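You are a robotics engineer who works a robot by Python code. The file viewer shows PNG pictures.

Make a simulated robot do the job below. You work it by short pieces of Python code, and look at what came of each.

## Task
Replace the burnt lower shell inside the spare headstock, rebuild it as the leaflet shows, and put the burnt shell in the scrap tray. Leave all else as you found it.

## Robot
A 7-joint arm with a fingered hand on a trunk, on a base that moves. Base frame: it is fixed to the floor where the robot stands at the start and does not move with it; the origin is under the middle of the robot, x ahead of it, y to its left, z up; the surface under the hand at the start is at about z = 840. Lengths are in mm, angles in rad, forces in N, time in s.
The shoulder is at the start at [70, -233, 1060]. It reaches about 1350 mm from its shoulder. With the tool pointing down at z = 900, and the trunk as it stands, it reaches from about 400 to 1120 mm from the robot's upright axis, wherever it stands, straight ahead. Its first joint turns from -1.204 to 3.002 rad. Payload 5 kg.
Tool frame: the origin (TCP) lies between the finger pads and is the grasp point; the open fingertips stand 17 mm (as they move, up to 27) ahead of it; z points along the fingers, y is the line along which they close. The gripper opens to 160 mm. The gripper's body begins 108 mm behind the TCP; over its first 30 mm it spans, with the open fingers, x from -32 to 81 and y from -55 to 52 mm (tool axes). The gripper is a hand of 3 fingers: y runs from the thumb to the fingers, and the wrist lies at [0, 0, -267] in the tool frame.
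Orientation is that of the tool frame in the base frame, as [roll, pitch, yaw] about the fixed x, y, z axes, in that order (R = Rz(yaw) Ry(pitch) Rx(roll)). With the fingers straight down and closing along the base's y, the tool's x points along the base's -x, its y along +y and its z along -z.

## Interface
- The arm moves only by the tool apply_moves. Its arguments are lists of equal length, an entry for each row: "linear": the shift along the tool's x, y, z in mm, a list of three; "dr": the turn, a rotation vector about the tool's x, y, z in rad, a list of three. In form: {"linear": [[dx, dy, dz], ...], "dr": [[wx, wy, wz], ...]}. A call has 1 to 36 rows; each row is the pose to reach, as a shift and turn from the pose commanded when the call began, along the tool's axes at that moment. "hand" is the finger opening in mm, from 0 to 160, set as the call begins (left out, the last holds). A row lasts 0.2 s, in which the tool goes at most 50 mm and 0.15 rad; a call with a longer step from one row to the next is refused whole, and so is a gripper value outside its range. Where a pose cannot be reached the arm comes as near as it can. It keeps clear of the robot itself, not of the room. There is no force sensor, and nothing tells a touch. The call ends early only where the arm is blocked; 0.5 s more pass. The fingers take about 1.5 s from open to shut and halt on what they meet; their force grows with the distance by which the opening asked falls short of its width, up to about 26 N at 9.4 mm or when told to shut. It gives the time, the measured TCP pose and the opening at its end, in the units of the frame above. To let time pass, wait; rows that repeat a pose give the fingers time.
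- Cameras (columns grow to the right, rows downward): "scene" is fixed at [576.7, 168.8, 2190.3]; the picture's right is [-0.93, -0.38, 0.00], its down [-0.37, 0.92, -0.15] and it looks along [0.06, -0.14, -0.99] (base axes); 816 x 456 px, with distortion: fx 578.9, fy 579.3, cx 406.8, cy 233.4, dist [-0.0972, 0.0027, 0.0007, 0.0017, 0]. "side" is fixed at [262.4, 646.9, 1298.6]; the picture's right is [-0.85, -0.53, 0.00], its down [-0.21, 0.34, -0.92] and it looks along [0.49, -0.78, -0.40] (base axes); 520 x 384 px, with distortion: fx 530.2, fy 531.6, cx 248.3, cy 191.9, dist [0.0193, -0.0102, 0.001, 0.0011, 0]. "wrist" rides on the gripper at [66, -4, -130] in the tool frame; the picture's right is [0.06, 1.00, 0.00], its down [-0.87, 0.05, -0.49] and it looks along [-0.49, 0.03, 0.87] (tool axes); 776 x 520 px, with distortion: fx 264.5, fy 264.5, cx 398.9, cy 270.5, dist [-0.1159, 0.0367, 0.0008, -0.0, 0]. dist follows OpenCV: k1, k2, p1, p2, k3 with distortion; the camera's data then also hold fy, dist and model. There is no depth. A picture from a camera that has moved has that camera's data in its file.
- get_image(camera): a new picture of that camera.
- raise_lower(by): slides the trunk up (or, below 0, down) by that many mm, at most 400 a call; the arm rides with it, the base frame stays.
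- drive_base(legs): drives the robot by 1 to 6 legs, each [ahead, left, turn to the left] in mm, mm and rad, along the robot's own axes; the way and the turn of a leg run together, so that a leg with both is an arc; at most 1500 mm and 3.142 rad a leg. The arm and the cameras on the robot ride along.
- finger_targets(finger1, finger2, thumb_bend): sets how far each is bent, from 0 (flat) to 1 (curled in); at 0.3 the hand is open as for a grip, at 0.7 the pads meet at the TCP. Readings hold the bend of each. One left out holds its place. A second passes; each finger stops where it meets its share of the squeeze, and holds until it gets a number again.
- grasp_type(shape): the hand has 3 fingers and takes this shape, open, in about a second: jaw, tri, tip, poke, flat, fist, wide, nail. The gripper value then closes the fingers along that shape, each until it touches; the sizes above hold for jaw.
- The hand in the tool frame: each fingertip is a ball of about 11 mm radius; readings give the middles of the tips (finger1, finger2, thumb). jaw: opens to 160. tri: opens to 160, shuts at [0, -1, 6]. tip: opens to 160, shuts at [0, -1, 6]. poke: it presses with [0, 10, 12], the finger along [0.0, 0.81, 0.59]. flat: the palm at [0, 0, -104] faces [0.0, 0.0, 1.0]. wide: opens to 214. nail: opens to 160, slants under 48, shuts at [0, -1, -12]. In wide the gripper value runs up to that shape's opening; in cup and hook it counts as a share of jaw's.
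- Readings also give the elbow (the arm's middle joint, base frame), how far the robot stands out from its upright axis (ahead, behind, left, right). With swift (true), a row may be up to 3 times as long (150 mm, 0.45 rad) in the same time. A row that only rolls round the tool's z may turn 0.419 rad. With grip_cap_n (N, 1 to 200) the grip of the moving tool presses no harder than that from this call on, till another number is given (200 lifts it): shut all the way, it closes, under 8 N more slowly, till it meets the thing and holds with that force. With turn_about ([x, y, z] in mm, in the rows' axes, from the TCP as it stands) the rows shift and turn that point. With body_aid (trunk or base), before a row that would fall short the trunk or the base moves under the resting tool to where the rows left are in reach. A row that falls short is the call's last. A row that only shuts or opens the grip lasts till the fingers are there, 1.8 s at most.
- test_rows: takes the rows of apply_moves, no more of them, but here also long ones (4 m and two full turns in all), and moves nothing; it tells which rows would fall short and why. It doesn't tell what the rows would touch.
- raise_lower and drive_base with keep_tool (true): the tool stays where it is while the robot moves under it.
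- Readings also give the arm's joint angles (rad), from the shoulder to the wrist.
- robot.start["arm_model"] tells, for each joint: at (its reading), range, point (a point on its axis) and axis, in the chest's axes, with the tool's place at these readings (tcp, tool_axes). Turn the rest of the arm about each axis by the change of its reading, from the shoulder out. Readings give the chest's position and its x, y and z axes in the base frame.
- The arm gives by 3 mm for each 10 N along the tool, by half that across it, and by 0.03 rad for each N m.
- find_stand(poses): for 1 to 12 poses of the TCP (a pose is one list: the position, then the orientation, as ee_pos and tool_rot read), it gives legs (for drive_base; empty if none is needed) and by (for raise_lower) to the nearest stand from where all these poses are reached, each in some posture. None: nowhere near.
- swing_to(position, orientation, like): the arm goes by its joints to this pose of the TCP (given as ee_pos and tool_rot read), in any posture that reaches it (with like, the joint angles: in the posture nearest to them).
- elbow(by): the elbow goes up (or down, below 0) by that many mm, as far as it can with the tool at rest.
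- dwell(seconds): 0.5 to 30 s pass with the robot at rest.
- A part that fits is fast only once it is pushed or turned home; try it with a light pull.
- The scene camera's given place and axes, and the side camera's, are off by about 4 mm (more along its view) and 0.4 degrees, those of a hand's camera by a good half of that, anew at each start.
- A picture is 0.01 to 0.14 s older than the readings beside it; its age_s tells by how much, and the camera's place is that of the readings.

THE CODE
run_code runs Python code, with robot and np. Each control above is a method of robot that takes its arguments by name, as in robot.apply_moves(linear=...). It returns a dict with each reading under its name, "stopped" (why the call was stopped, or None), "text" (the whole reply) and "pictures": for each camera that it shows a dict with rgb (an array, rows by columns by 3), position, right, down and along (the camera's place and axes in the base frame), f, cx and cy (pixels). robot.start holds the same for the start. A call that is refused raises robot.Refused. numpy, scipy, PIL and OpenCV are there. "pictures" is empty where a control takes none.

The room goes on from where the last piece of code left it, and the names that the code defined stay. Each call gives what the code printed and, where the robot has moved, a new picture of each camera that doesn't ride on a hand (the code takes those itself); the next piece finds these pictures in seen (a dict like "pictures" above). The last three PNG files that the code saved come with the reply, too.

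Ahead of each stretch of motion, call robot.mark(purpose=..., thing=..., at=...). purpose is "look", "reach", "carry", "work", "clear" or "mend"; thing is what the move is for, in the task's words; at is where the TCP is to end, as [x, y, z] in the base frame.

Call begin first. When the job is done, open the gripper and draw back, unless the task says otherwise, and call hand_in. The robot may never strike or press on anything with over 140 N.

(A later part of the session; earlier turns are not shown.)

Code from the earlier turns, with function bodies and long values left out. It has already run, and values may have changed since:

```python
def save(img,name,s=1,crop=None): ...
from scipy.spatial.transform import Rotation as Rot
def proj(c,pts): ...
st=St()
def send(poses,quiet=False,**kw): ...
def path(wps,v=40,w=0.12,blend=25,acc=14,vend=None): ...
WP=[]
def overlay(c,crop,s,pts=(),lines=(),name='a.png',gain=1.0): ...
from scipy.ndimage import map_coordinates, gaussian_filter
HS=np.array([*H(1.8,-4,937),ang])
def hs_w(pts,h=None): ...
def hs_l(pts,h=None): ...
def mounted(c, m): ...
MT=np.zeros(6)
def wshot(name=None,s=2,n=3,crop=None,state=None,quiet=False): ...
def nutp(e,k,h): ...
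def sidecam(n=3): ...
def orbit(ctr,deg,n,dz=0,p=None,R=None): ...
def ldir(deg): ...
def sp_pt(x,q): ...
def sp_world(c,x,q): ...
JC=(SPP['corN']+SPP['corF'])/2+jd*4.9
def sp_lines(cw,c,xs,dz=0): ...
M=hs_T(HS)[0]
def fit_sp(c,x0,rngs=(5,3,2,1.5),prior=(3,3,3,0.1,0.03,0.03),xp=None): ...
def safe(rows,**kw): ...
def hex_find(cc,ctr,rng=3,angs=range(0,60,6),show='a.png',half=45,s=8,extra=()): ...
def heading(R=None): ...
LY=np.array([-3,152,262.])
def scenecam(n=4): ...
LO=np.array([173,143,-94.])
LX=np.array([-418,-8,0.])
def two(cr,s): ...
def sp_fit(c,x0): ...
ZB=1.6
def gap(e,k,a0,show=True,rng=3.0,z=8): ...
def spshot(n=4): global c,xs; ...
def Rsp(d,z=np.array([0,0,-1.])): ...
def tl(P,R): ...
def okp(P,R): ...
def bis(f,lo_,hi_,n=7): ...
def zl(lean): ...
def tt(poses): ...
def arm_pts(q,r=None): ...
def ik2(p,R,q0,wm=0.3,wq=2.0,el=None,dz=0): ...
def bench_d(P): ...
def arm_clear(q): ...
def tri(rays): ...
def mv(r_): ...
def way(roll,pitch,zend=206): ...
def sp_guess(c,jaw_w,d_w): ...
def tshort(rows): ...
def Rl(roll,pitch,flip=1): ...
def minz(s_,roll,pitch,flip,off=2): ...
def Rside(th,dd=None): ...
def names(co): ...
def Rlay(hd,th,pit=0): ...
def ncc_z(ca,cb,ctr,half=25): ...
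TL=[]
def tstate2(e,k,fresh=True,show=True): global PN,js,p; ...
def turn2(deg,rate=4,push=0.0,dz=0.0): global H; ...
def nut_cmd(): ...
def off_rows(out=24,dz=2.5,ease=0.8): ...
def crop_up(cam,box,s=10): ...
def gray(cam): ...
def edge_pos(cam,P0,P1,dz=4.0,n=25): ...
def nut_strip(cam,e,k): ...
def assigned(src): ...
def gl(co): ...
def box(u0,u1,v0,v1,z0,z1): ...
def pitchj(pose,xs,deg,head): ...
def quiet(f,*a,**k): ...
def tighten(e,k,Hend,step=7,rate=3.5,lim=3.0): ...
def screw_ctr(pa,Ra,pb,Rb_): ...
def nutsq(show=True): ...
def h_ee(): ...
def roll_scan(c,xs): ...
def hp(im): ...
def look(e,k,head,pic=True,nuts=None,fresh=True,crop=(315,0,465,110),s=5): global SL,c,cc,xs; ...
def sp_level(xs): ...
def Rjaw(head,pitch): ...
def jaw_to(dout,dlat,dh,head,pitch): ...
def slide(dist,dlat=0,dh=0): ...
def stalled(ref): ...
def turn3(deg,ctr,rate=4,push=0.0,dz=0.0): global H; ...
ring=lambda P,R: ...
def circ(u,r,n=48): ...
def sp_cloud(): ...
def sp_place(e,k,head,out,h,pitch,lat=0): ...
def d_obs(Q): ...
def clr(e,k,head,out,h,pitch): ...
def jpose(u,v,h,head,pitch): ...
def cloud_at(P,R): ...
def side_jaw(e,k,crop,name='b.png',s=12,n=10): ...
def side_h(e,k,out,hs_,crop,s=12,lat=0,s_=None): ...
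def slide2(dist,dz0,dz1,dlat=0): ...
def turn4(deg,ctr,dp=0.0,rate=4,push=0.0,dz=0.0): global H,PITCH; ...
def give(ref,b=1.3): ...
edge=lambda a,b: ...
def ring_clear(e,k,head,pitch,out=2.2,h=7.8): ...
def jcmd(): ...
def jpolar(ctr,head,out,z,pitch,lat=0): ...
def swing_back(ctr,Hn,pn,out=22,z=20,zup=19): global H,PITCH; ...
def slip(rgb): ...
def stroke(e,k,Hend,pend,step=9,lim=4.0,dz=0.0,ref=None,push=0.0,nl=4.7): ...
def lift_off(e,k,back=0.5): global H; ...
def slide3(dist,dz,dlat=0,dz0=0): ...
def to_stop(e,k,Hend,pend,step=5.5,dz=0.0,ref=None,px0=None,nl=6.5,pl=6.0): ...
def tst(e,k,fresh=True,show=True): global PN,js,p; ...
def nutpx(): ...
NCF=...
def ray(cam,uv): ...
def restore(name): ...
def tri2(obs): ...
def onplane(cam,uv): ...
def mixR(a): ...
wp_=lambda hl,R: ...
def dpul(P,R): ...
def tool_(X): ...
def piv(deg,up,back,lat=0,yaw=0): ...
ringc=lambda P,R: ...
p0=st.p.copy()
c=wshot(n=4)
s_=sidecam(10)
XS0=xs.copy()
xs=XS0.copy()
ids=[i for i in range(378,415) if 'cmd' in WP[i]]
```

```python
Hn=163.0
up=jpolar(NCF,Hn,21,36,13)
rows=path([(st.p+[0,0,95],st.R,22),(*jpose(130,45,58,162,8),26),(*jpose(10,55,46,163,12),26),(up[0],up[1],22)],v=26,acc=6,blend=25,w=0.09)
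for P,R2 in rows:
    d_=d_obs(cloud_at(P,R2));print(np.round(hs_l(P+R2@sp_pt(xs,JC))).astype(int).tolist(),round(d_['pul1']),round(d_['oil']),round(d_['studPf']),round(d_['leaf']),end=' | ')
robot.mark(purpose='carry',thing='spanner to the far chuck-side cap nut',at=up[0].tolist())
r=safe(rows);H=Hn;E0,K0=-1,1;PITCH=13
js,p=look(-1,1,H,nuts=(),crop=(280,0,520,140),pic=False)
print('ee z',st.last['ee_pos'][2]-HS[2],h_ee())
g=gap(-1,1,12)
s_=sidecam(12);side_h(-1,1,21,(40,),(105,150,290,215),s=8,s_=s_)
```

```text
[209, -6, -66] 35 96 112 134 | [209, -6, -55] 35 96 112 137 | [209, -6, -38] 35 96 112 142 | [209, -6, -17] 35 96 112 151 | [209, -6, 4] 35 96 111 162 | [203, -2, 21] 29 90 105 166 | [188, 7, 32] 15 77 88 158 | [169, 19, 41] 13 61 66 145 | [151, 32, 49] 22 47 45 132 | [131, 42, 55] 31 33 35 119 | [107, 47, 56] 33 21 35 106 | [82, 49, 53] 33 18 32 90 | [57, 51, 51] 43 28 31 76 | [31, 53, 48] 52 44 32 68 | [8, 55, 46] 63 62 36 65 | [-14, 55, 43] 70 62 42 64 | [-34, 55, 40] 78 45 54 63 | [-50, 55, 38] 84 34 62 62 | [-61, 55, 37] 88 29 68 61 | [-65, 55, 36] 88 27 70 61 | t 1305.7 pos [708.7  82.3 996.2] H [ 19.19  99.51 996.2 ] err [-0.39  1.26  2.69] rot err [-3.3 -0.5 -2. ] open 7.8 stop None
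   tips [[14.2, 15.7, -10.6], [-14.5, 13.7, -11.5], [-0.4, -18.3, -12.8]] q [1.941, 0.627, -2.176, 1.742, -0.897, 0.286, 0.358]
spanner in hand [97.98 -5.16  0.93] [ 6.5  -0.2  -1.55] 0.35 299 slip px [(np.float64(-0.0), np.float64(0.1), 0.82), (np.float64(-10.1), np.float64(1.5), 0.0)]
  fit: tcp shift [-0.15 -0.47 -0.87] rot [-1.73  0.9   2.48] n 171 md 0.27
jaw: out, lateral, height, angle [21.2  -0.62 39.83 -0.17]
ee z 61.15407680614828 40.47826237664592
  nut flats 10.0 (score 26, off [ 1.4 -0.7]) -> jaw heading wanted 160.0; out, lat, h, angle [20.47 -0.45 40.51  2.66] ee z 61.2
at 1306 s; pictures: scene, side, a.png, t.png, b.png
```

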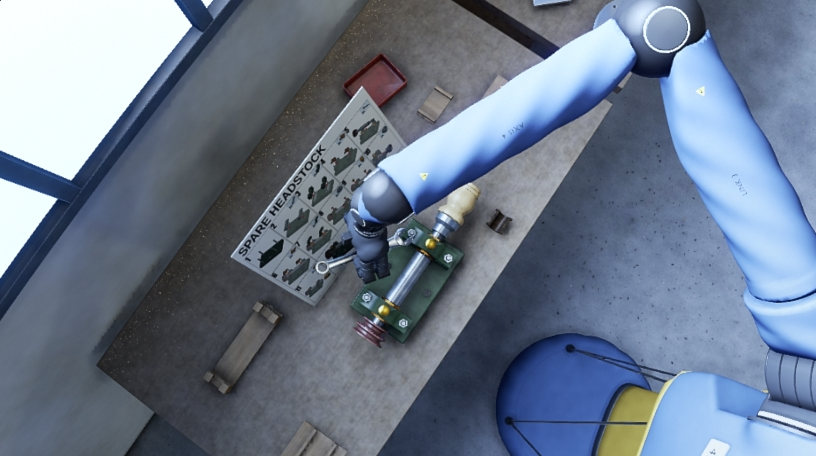

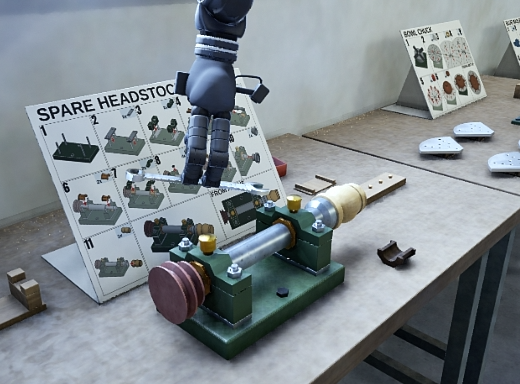

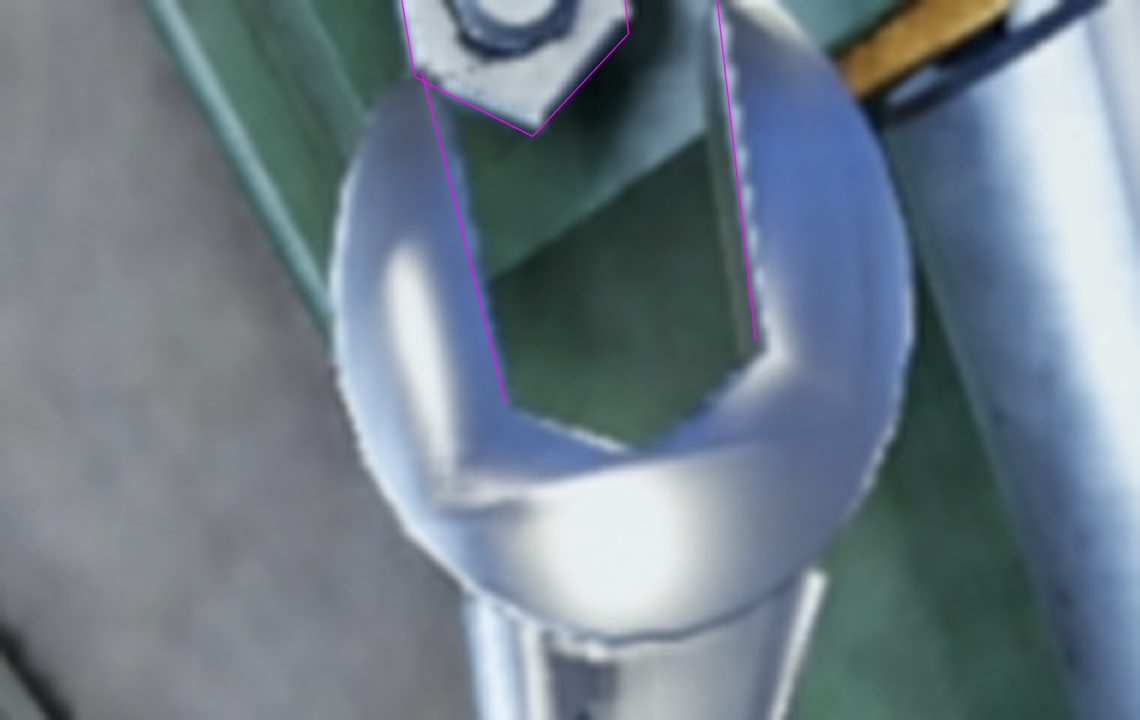

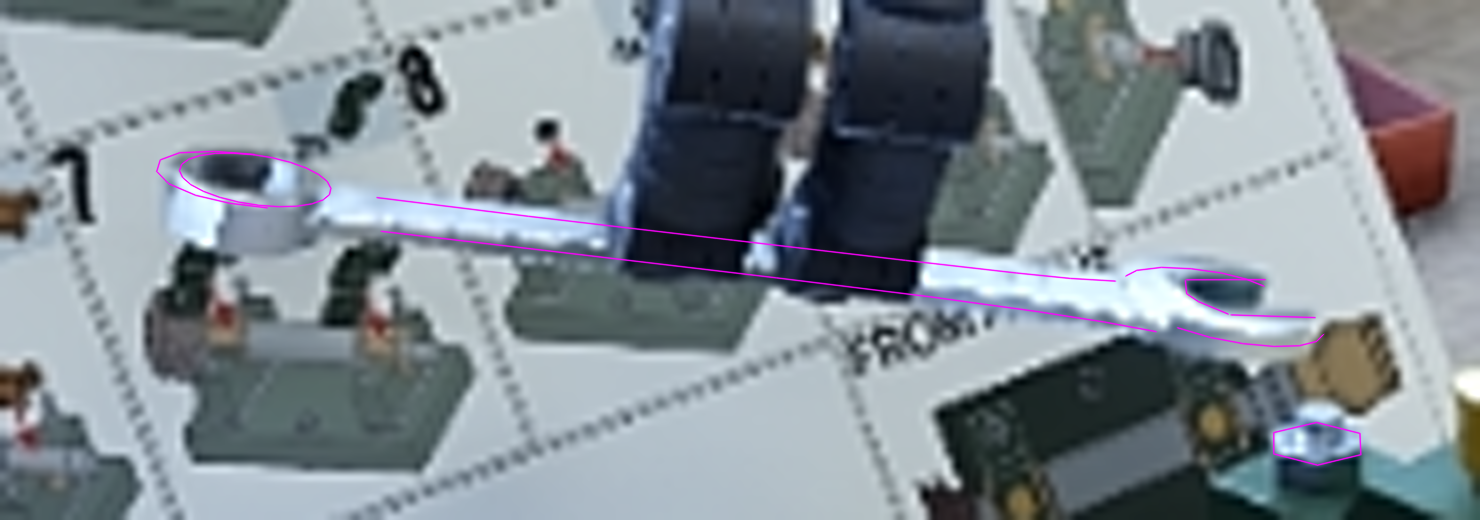

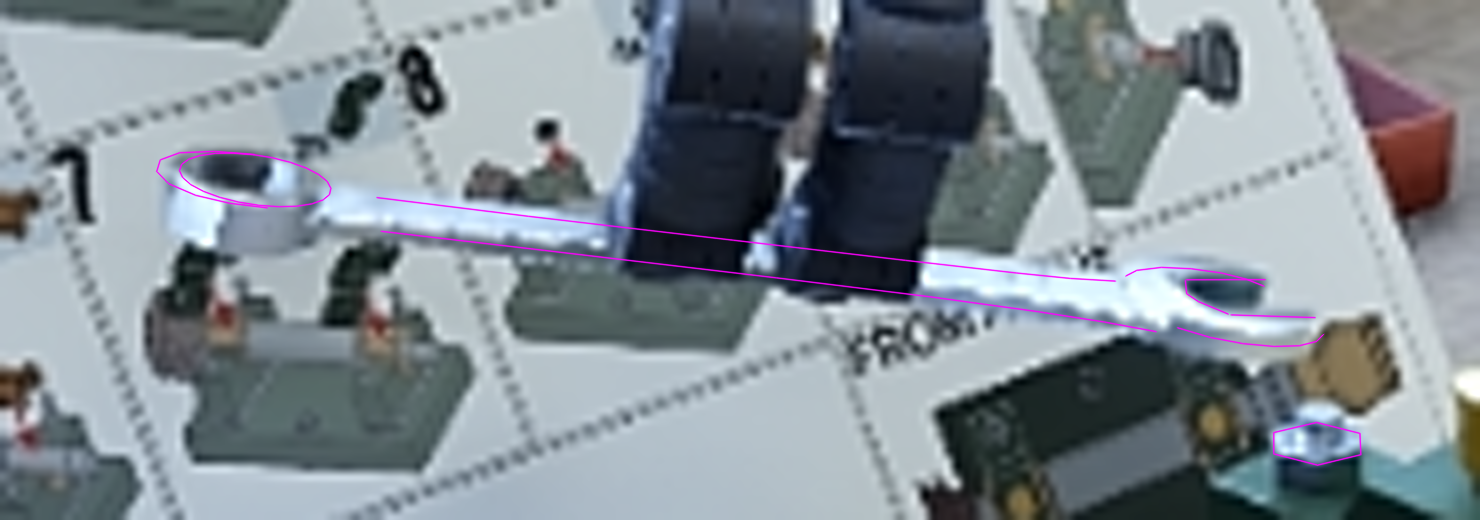

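```python
x0=xs.copy();xs,uv,ln,md=fit_sp(c,x0,rngs=(3,2,1.2),prior=(1,2,0.15,0.001,0.001,0.02),xp=x0);print(xs[:3],np.degrees(xs[3:]),md);XS0=xs.copy();REF=c['rgb'].copy()
H=161.5
t1=jaw_to(0.8,0.6,12.0-40.6,H,PITCH)
robot.mark(purpose='work',thing='spanner on the far chuck-side cap nut',at=t1[0].tolist())
r=safe(path([(t1[0]+[0,0,15],t1[1],10),(t1[0]+[0,0,6],t1[1],8),(t1[0],t1[1],4)],v=12,w=0.05,acc=5,blend=5),quiet=True)
js,p=look(-1,1,H,nuts=(),crop=(280,0,520,140),pic=False)
print('ee z',st.last['ee_pos'][2]-HS[2],h_ee())
g=gap(-1,1,12)
side_h(-1,1,21.8,(11,13),(215,192,290,220),s=18)
```

```text
[97.99 -5.15  0.92] [ 6.5  -0.21 -1.5 ] 0.34492439657449364
spanner in hand [97.99 -5.21  0.91] [ 6.5  -0.22 -1.51] 0.32 308 slip px [(np.float64(-0.0), np.float64(-0.0), 0.98), (np.float64(-0.0), np.float64(-0.0), 0.91)]
  fit: tcp shift [-0.41 -0.56  0.34] rot [-1.13  1.16  1.89] n 173 md 0.21
jaw: out, lateral, height, angle [22.69 -0.62 11.4   0.12]
ee z 31.854076806148214 10.511665945167897
  nut flats 5.5 (score 13, off [ 1.5 -0.4]) -> jaw heading wanted 155.5; out, lat, h, angle [21.99 -1.8  10.9   6.03] ee z 31.9
at 1307 s; pictures: scene, side, a.png, t.png, b.png
```

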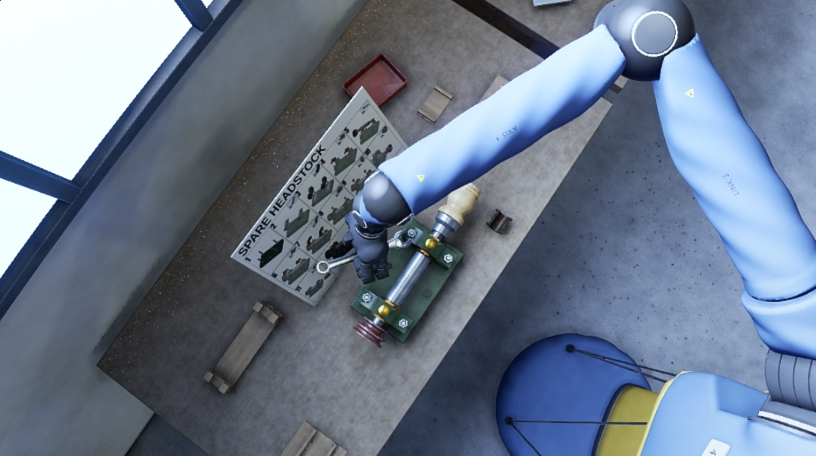

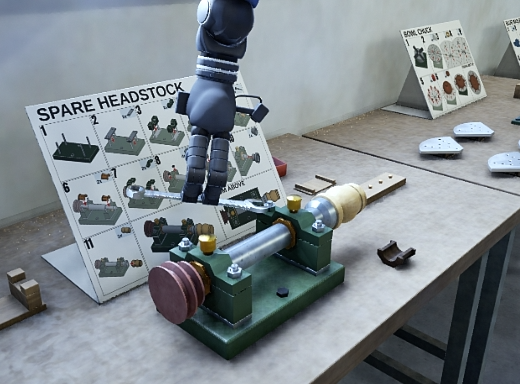

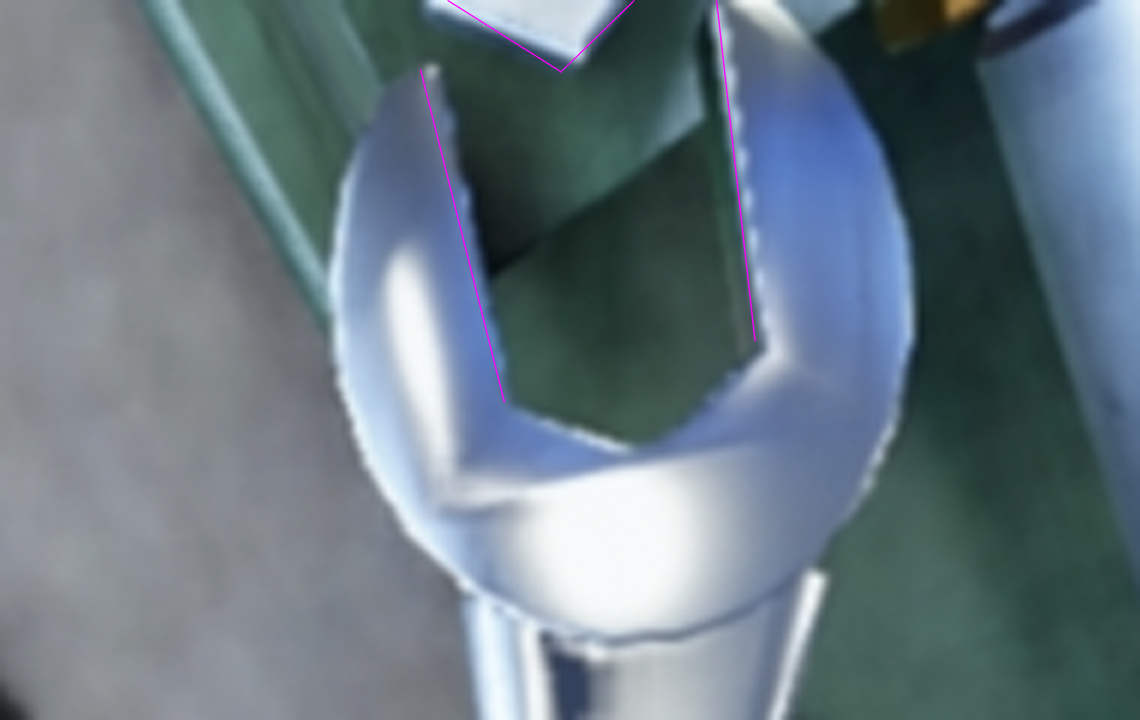

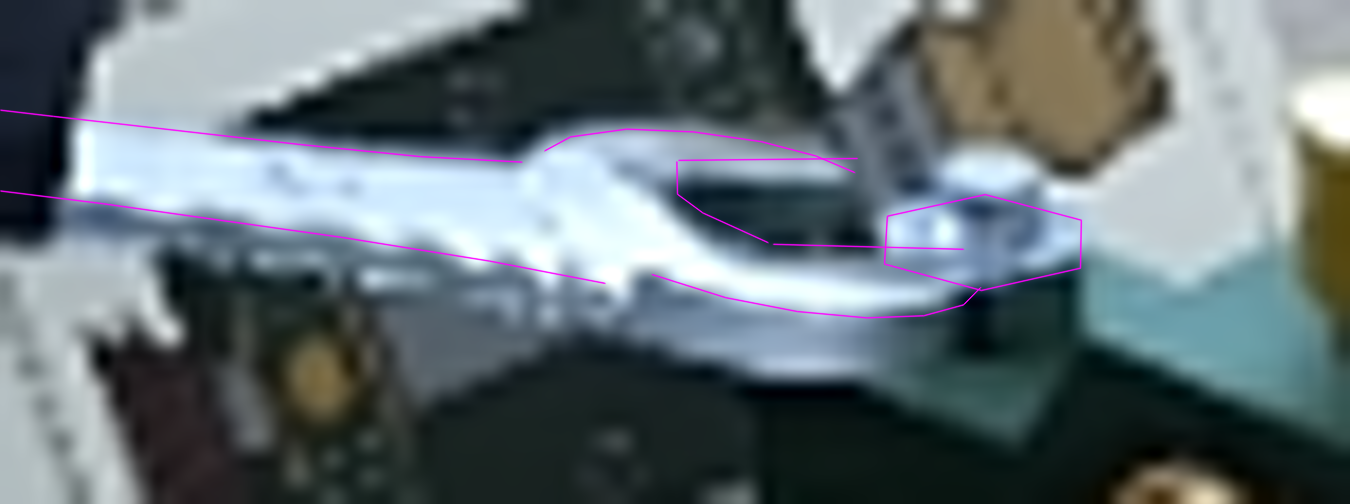

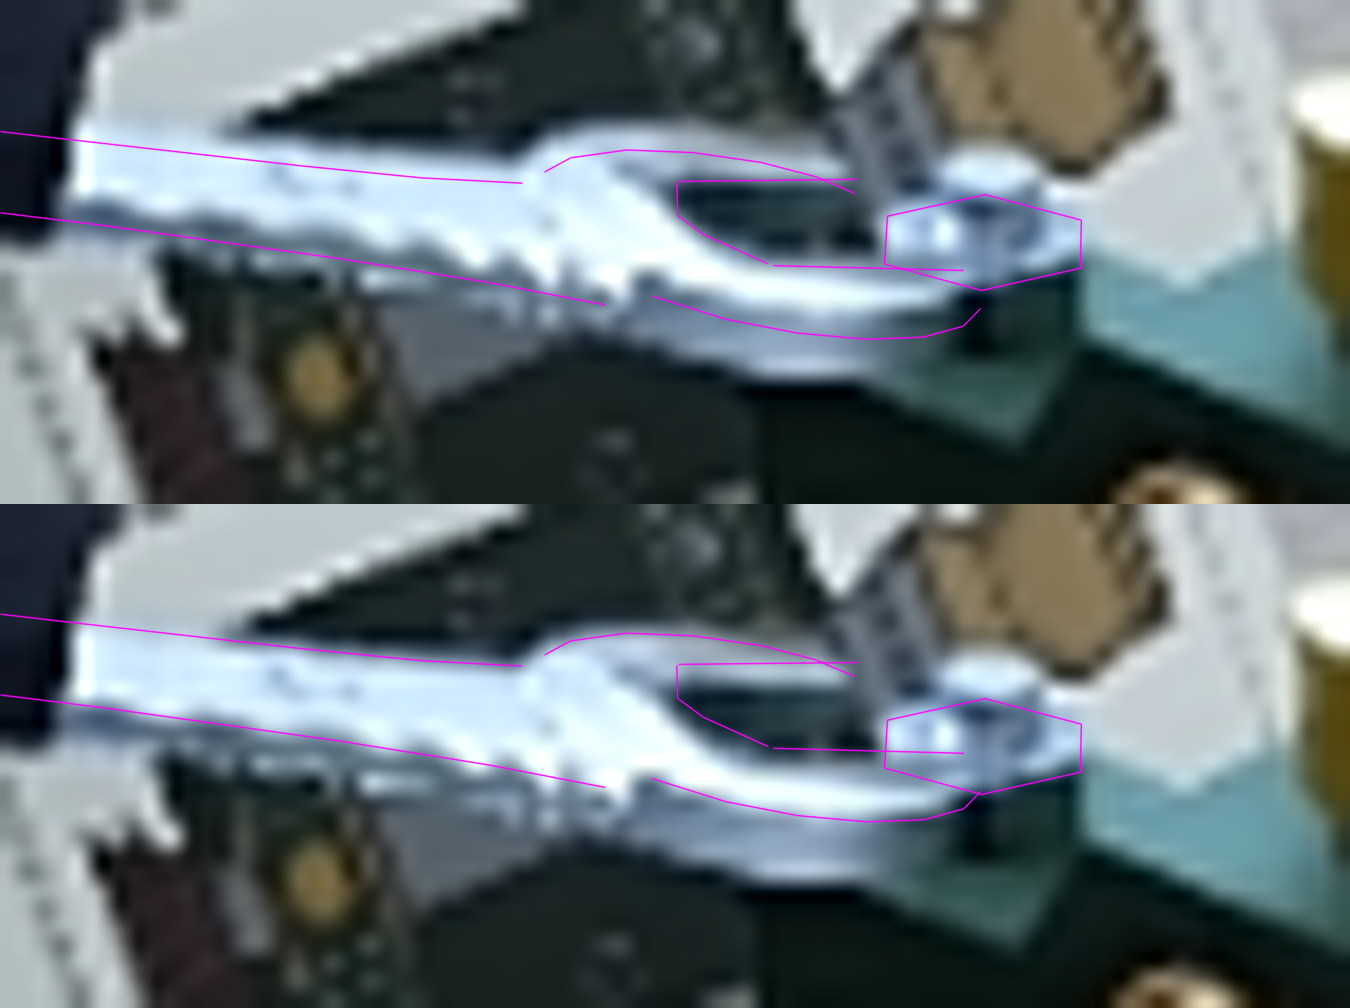

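```python
slide3(20.0,4.3,0.0)
o_,l_=tst(-1,1);print(hs_l(jcmd()))
side_h(-1,1,2.5,(7.5,),(215,192,295,222),s=16)
```

```text
cmd 161.5 nut 163.0 (flats 13.0, score 51) out 1.9 lat 0.0 | lag [-0.9  1.7 -1.9] yaw -0.18 tips y [14.8, 13.7, -18.3] | slip [[-1.3, 0.1], [-1.1, 0.1]] h_ee 6.7 px [399.4  44.1]
[-84.06  49.7    3.05]
at 1311 s; pictures: scene, side, a.png, t.png, b.png
```

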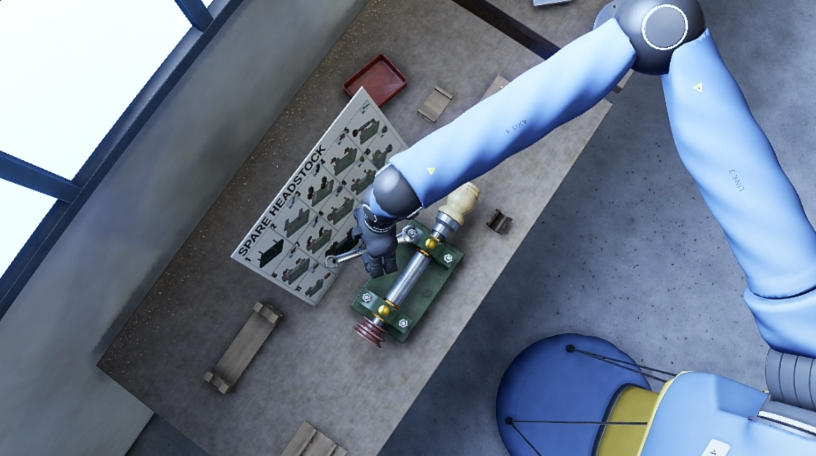

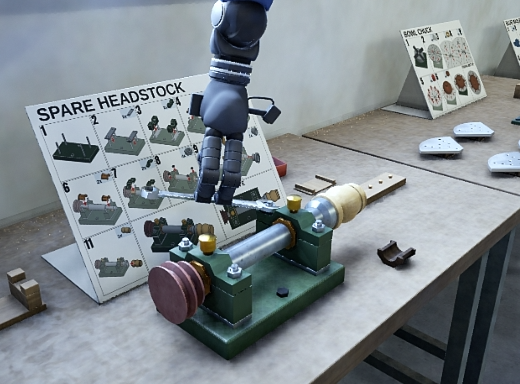

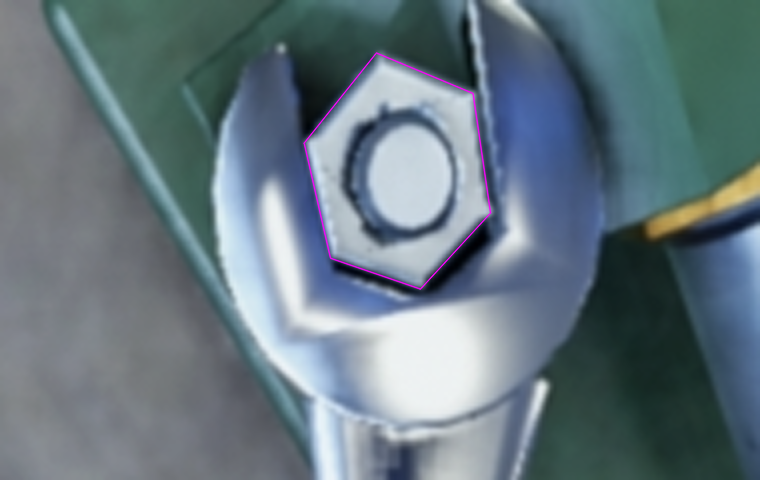

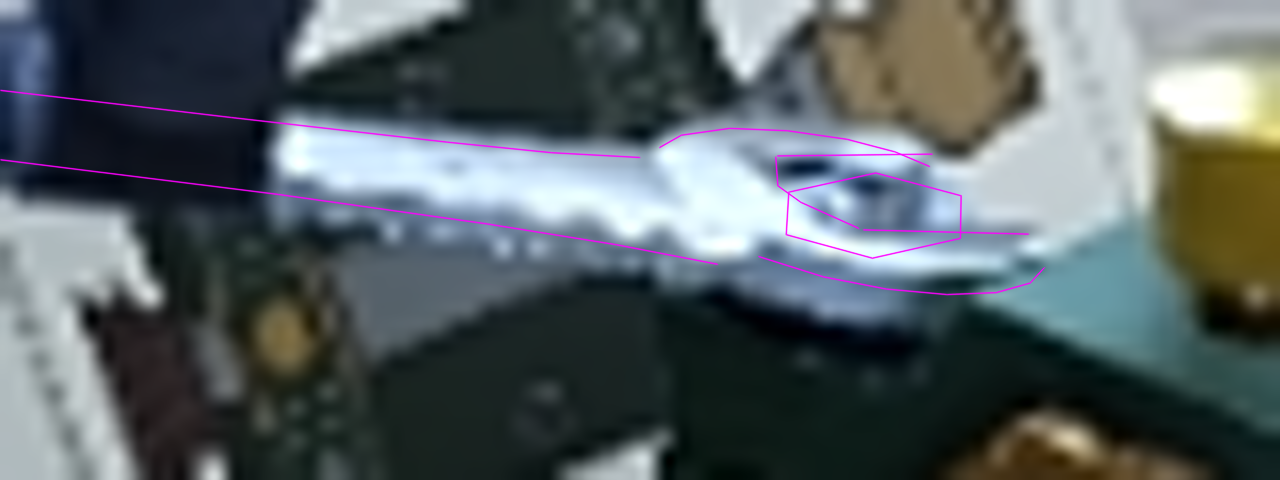

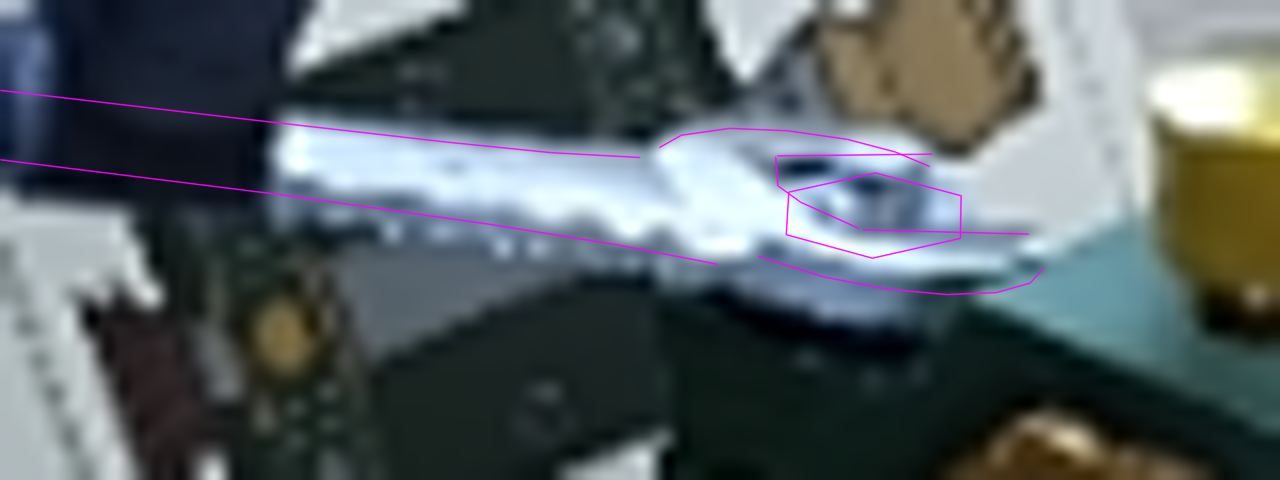

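```python
print([(hd_,[ring_clear(-1,1,hd_,pt,h=8.3) for pt in(17,19,20,21,22)]) for hd_ in(146,140,134,130,128,126)])
CT_=hs_w([-86.1,49.7,0]);ref=TL[-1];px0=nutpx()[0]
robot.mark(purpose='work',thing='tighten the far chuck-side cap nut',at=orbit(CT_,-33,1)[0][0].tolist())
ok=stroke(-1,1,137,19.3,step=8.5,dz=0.5,ref=ref,push=-0.5)
sc2=scenecam(8)
J=nutp(-1,1,8)-ldir(H)*2.4;ck=dict(R=st.R,tcp=J-[0,0,ZB]-st.R@sp_pt(xs,JC))
edge=lambda a,b:proj(sc2,hs_w(np.linspace(a,b,8)))
overlay(sc2,(225,75,450,315),4,lines=sp_lines(ck,sc2,xs,ZB)+[edge(LO,LO+LY),edge(LO,LO+LX),edge(LO+LY,LO+LY+LX),edge(LO+LX,LO+LY+LX)],name='c.png')
s_=sidecam(10);side_h(-1,1,2.4,(8.3,),(135,140,295,222),s=8,s_=s_)
```

```text
[(146, [23.7, 27.7, 29.7, 31.7, 33.7]), (140, [13.6, 17.7, 19.8, 21.9, 24.0]), (134, [4.8, 9.1, 11.3, 13.5, 15.7]), (130, [-0.2, 4.2, 6.4, 8.7, 11.0]), (128, [-1.9, 2.0, 4.3, 6.6, 8.9]), (126, [-1.9, -0.0, 2.2, 4.6, 6.9])]
  cmd 153.3 nut 154.7 (flats 4.7, score 50) out 2.0 lat -0.4 | lag [-1.7  2.1 -2.5] yaw 0.03 tips y [14.8, 13.7, -18.3] | slip [[-1.2, -0.1], '?'] h_ee 6.7 px [399.5  44.3]
     give 0.8  nut-H 1.4
  cmd 145.2 nut 147.6 (flats 57.6, score 51) out 2.2 lat -0.5 | lag [ 0.1  2.4 -1.9] yaw -0.16 tips y [13.8, 13.7, -18.3] | slip [[-1.5, -0.1], '?'] h_ee 6.6 px [399.1  43.9]
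     give 0.6  nut-H 2.5
  cmd 137.0 nut 138.9 (flats 48.9, score 51) out 2.4 lat -0.5 | lag [-0.8  2.4 -2.8] yaw 0.01 tips y [13.8, 13.7, -18.3] | slip [[-2.1, 0.0], '?'] h_ee 7.1 px [397.9  43.4]
     give 0.6  nut-H 1.9
at 1322 s; pictures: scene, side, c.png, t.png, b.png
```

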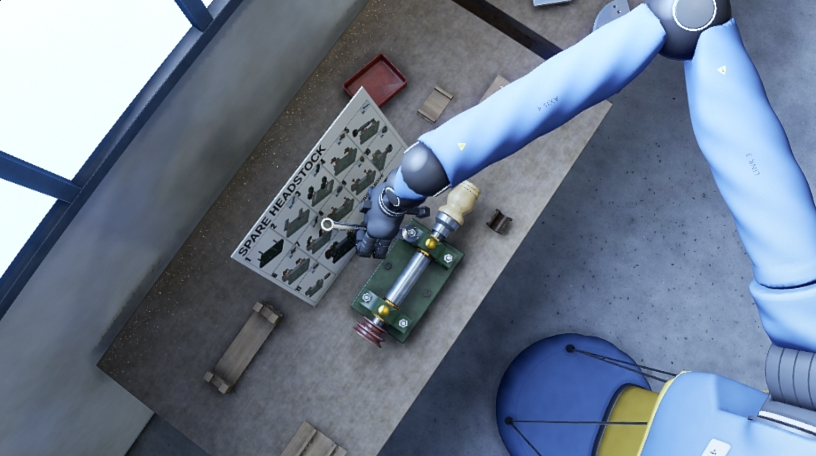

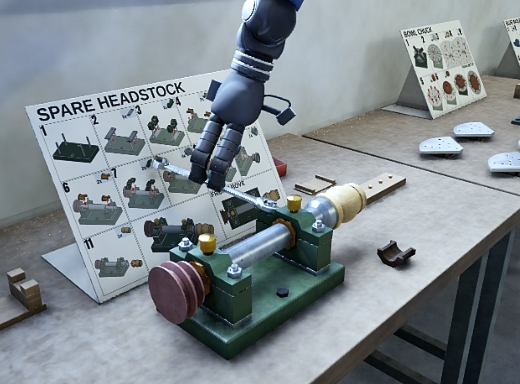

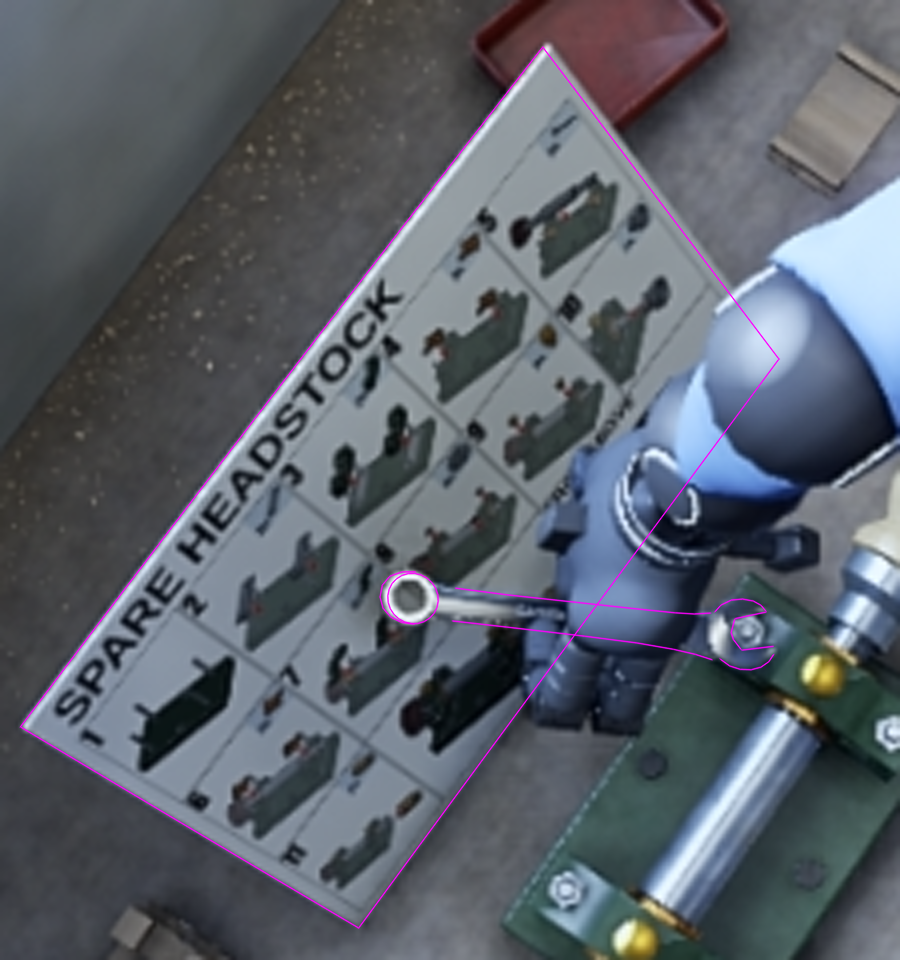

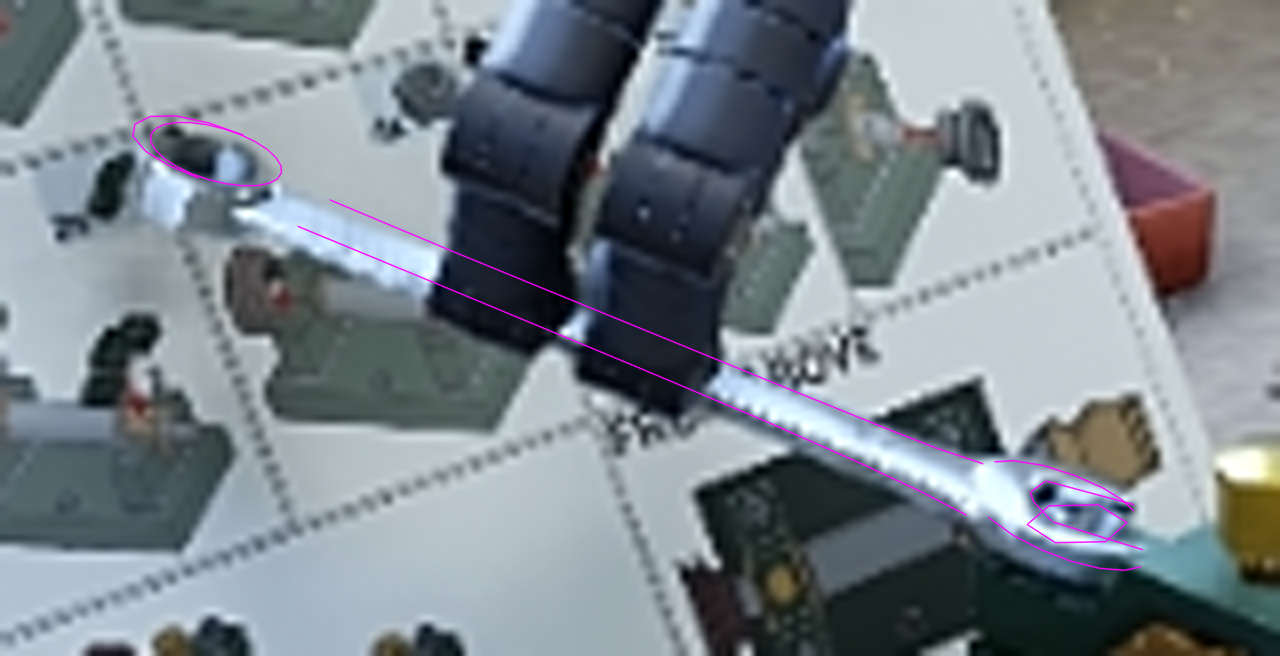

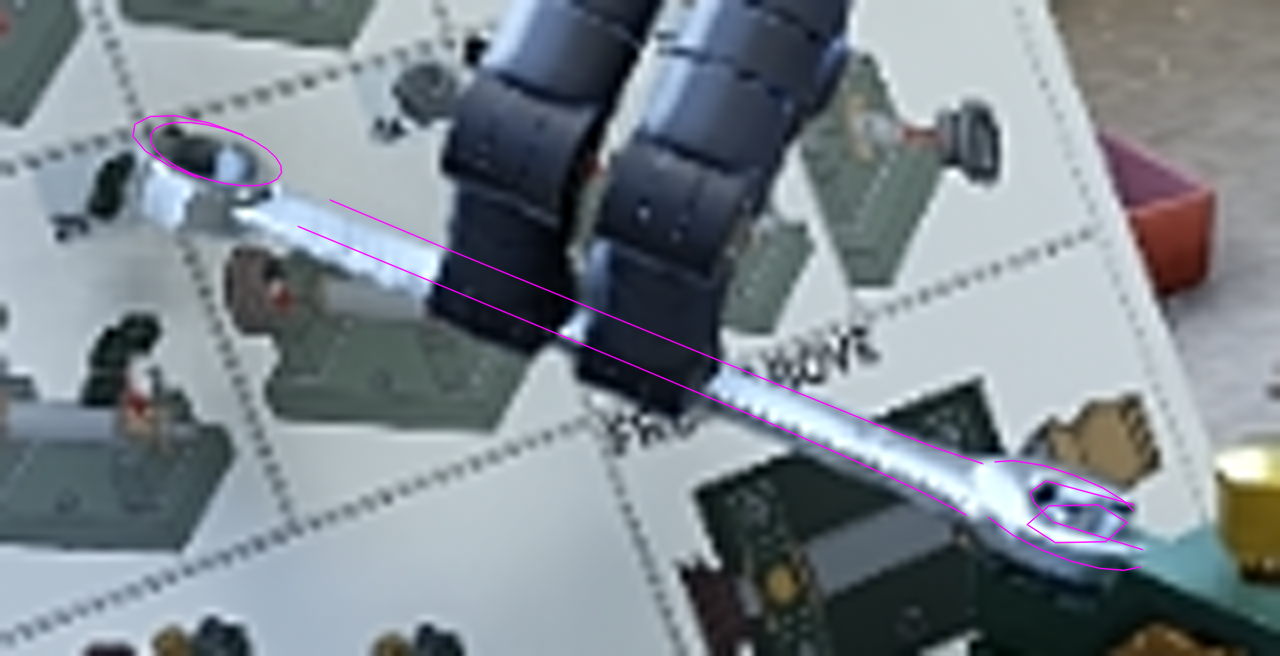

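```python
def hexpx():
    "nut's pixel place and angle in the present picture"
    pj=sp_world(c,xs,JC)+[0,0,ZB];ck=dict(c)
    for q_ in('gm','gx','gy','polys'): ck.pop(q_,None)
    P,a,s2=hex_find(ck,nutp(E0,K0,8)+M[:,0]*0.8,rng=3.5,show='c.png',angs=[(H-30+d_)%60 for d_ in(-6,-2,2,6)]);return proj(ck,[P])[0],a,s2
def lift_check(back=0.0):
    global H
    pxb=TL[-1]['px'];P,R=orbit(CT_,back,1)[0];rows=[orbit(CT_,back*a,1)[0] for a in(0.55,1)] if back else []
    rows+=[(P-ldir(H)*k_+[0,0,z_],R) for k_,z_ in((0.4,1),(1.0,2.6),(1.5,4))]
    r=safe(rows,quiet=True);H+=back
    (js_,p_),txt=quiet(look,E0,K0,H,nuts=(),fresh=True,pic=False)
    px,a,s2=hexpx()
    save(np.concatenate([WP[i]['rgb'][0:125,335:465] for i in(-2,-1)],1),'a.png',4)
    print('lifted: flats %.1f score %.0f, nut moved'%(a,s2),np.round(px-pxb,1),'px; slip',np.array(SL).tolist(),st.last['fingertips'],'h_ee',round(h_ee(),1))
    return a,(pxb[1]-px[1]>3.5 and s2>36)
ok=stroke(-1,1,128,21,step=9.1,dz=0.5,ref=ref,push=-0.3)
if ok:
    robot.mark(purpose='work',thing='reset the spanner on the far chuck-side cap nut',at=(st.p+[0,0,5]).tolist())
    a_,free=lift_check(2.2);print(free)
```

```text
cmd 128.0 nut 129.8 (flats 39.8, score 47) out 2.5 lat -0.5 | lag [-0.6  1.1 -2.5] yaw -0.20 tips y [12.6, 11.8, -17.3] | slip [[-2.9, -0.9], '?'] h_ee 7.6 px [398.2  42.1]
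     give -2.2  nut-H 1.8
lifted: flats 40.7 score 46, nut moved [-0.2 -4.4] px; slip [[-3.2, -1.9, 0.76], [10.1, -18.7, 0.0]] [[15.0, 13.2, -10.1], [-14.7, 12.5, -11.6], [0.1, -16.6, -11.9]] h_ee 11.7
True
at 1327 s; pictures: scene, side, c.png, a.png
```

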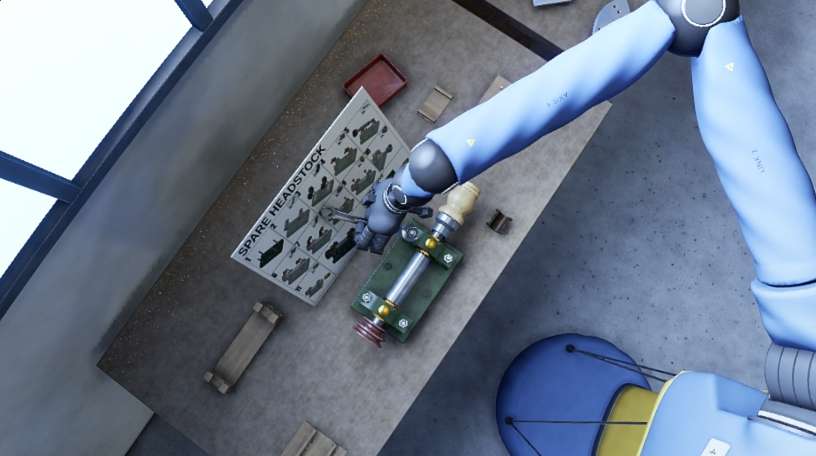

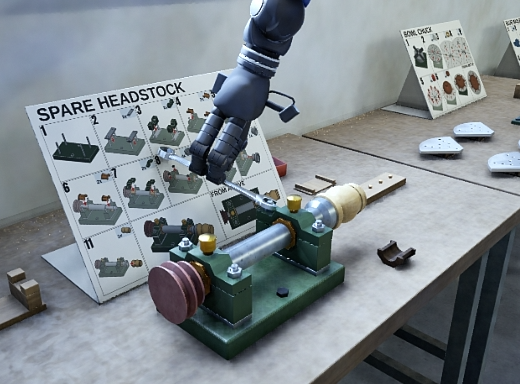

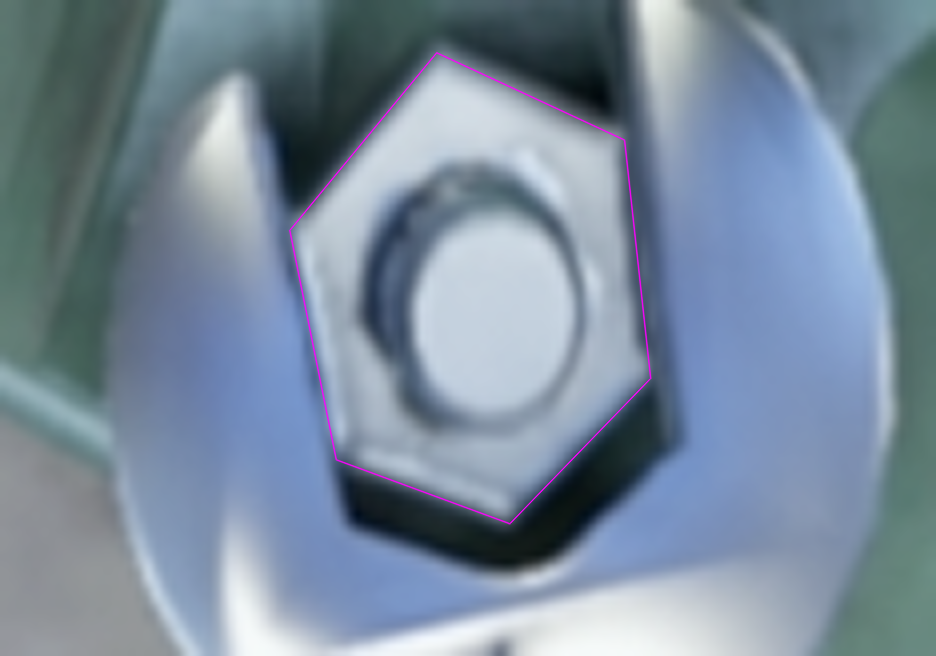

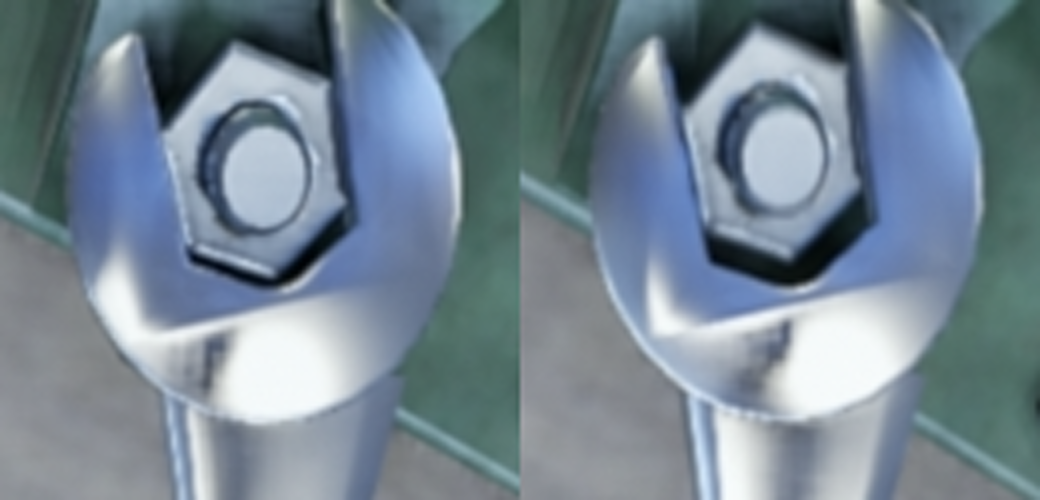

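```python
save(np.concatenate([WP[i]['rgb'][200:400,345:455] for i in (429,len(WP)-4,len(WP)-3,len(WP)-2,len(WP)-1)],1),'a.png',3.5)
for i in(429,len(WP)-3,len(WP)-2,len(WP)-1):
    cw=mounted(WP[i],MT);cw['sm']=[gaussian_filter(cw['rgb'][...,k_].astype(float),0.5) for k_ in range(3)]
    x_,uv,ln,md=fit_sp(cw,xs.copy(),rngs=(3,2,1.2),prior=(2,2,2,0.001,0.03,0.03),xp=xs.copy());print(i,np.round(x_[:3],1),np.round(np.degrees(x_[3:]),1),round(md,2),len(uv),np.round(sp_pt(x_,[-480+x_[0],188,-82.7]),1))
s_=sidecam(10);side_h(-1,1,3.9,(12.3,),(135,130,295,222),s=8,s_=s_)
```

```text
429 [98.1 -5.2  1.4] [ 6.5 -0.5 -1.5] 0.32 312 [ 0.1 -0.9  1. ]
434 [98.  -5.9  0.9] [ 6.5  0.  -1.7] 0.22 312 [ 0.1 -1.2  1.4]
435 [98.3 -5.7  1. ] [ 6.5  0.4 -0.9] 0.31 305 [ 0.  -2.4  2.2]
436 [98.3 -5.9 -0.6] [ 6.5  0.8 -0.9] 0.28 307 [ 0.1 -2.7  1.2]
at 1329 s; pictures: a.png, t.png, b.png
```

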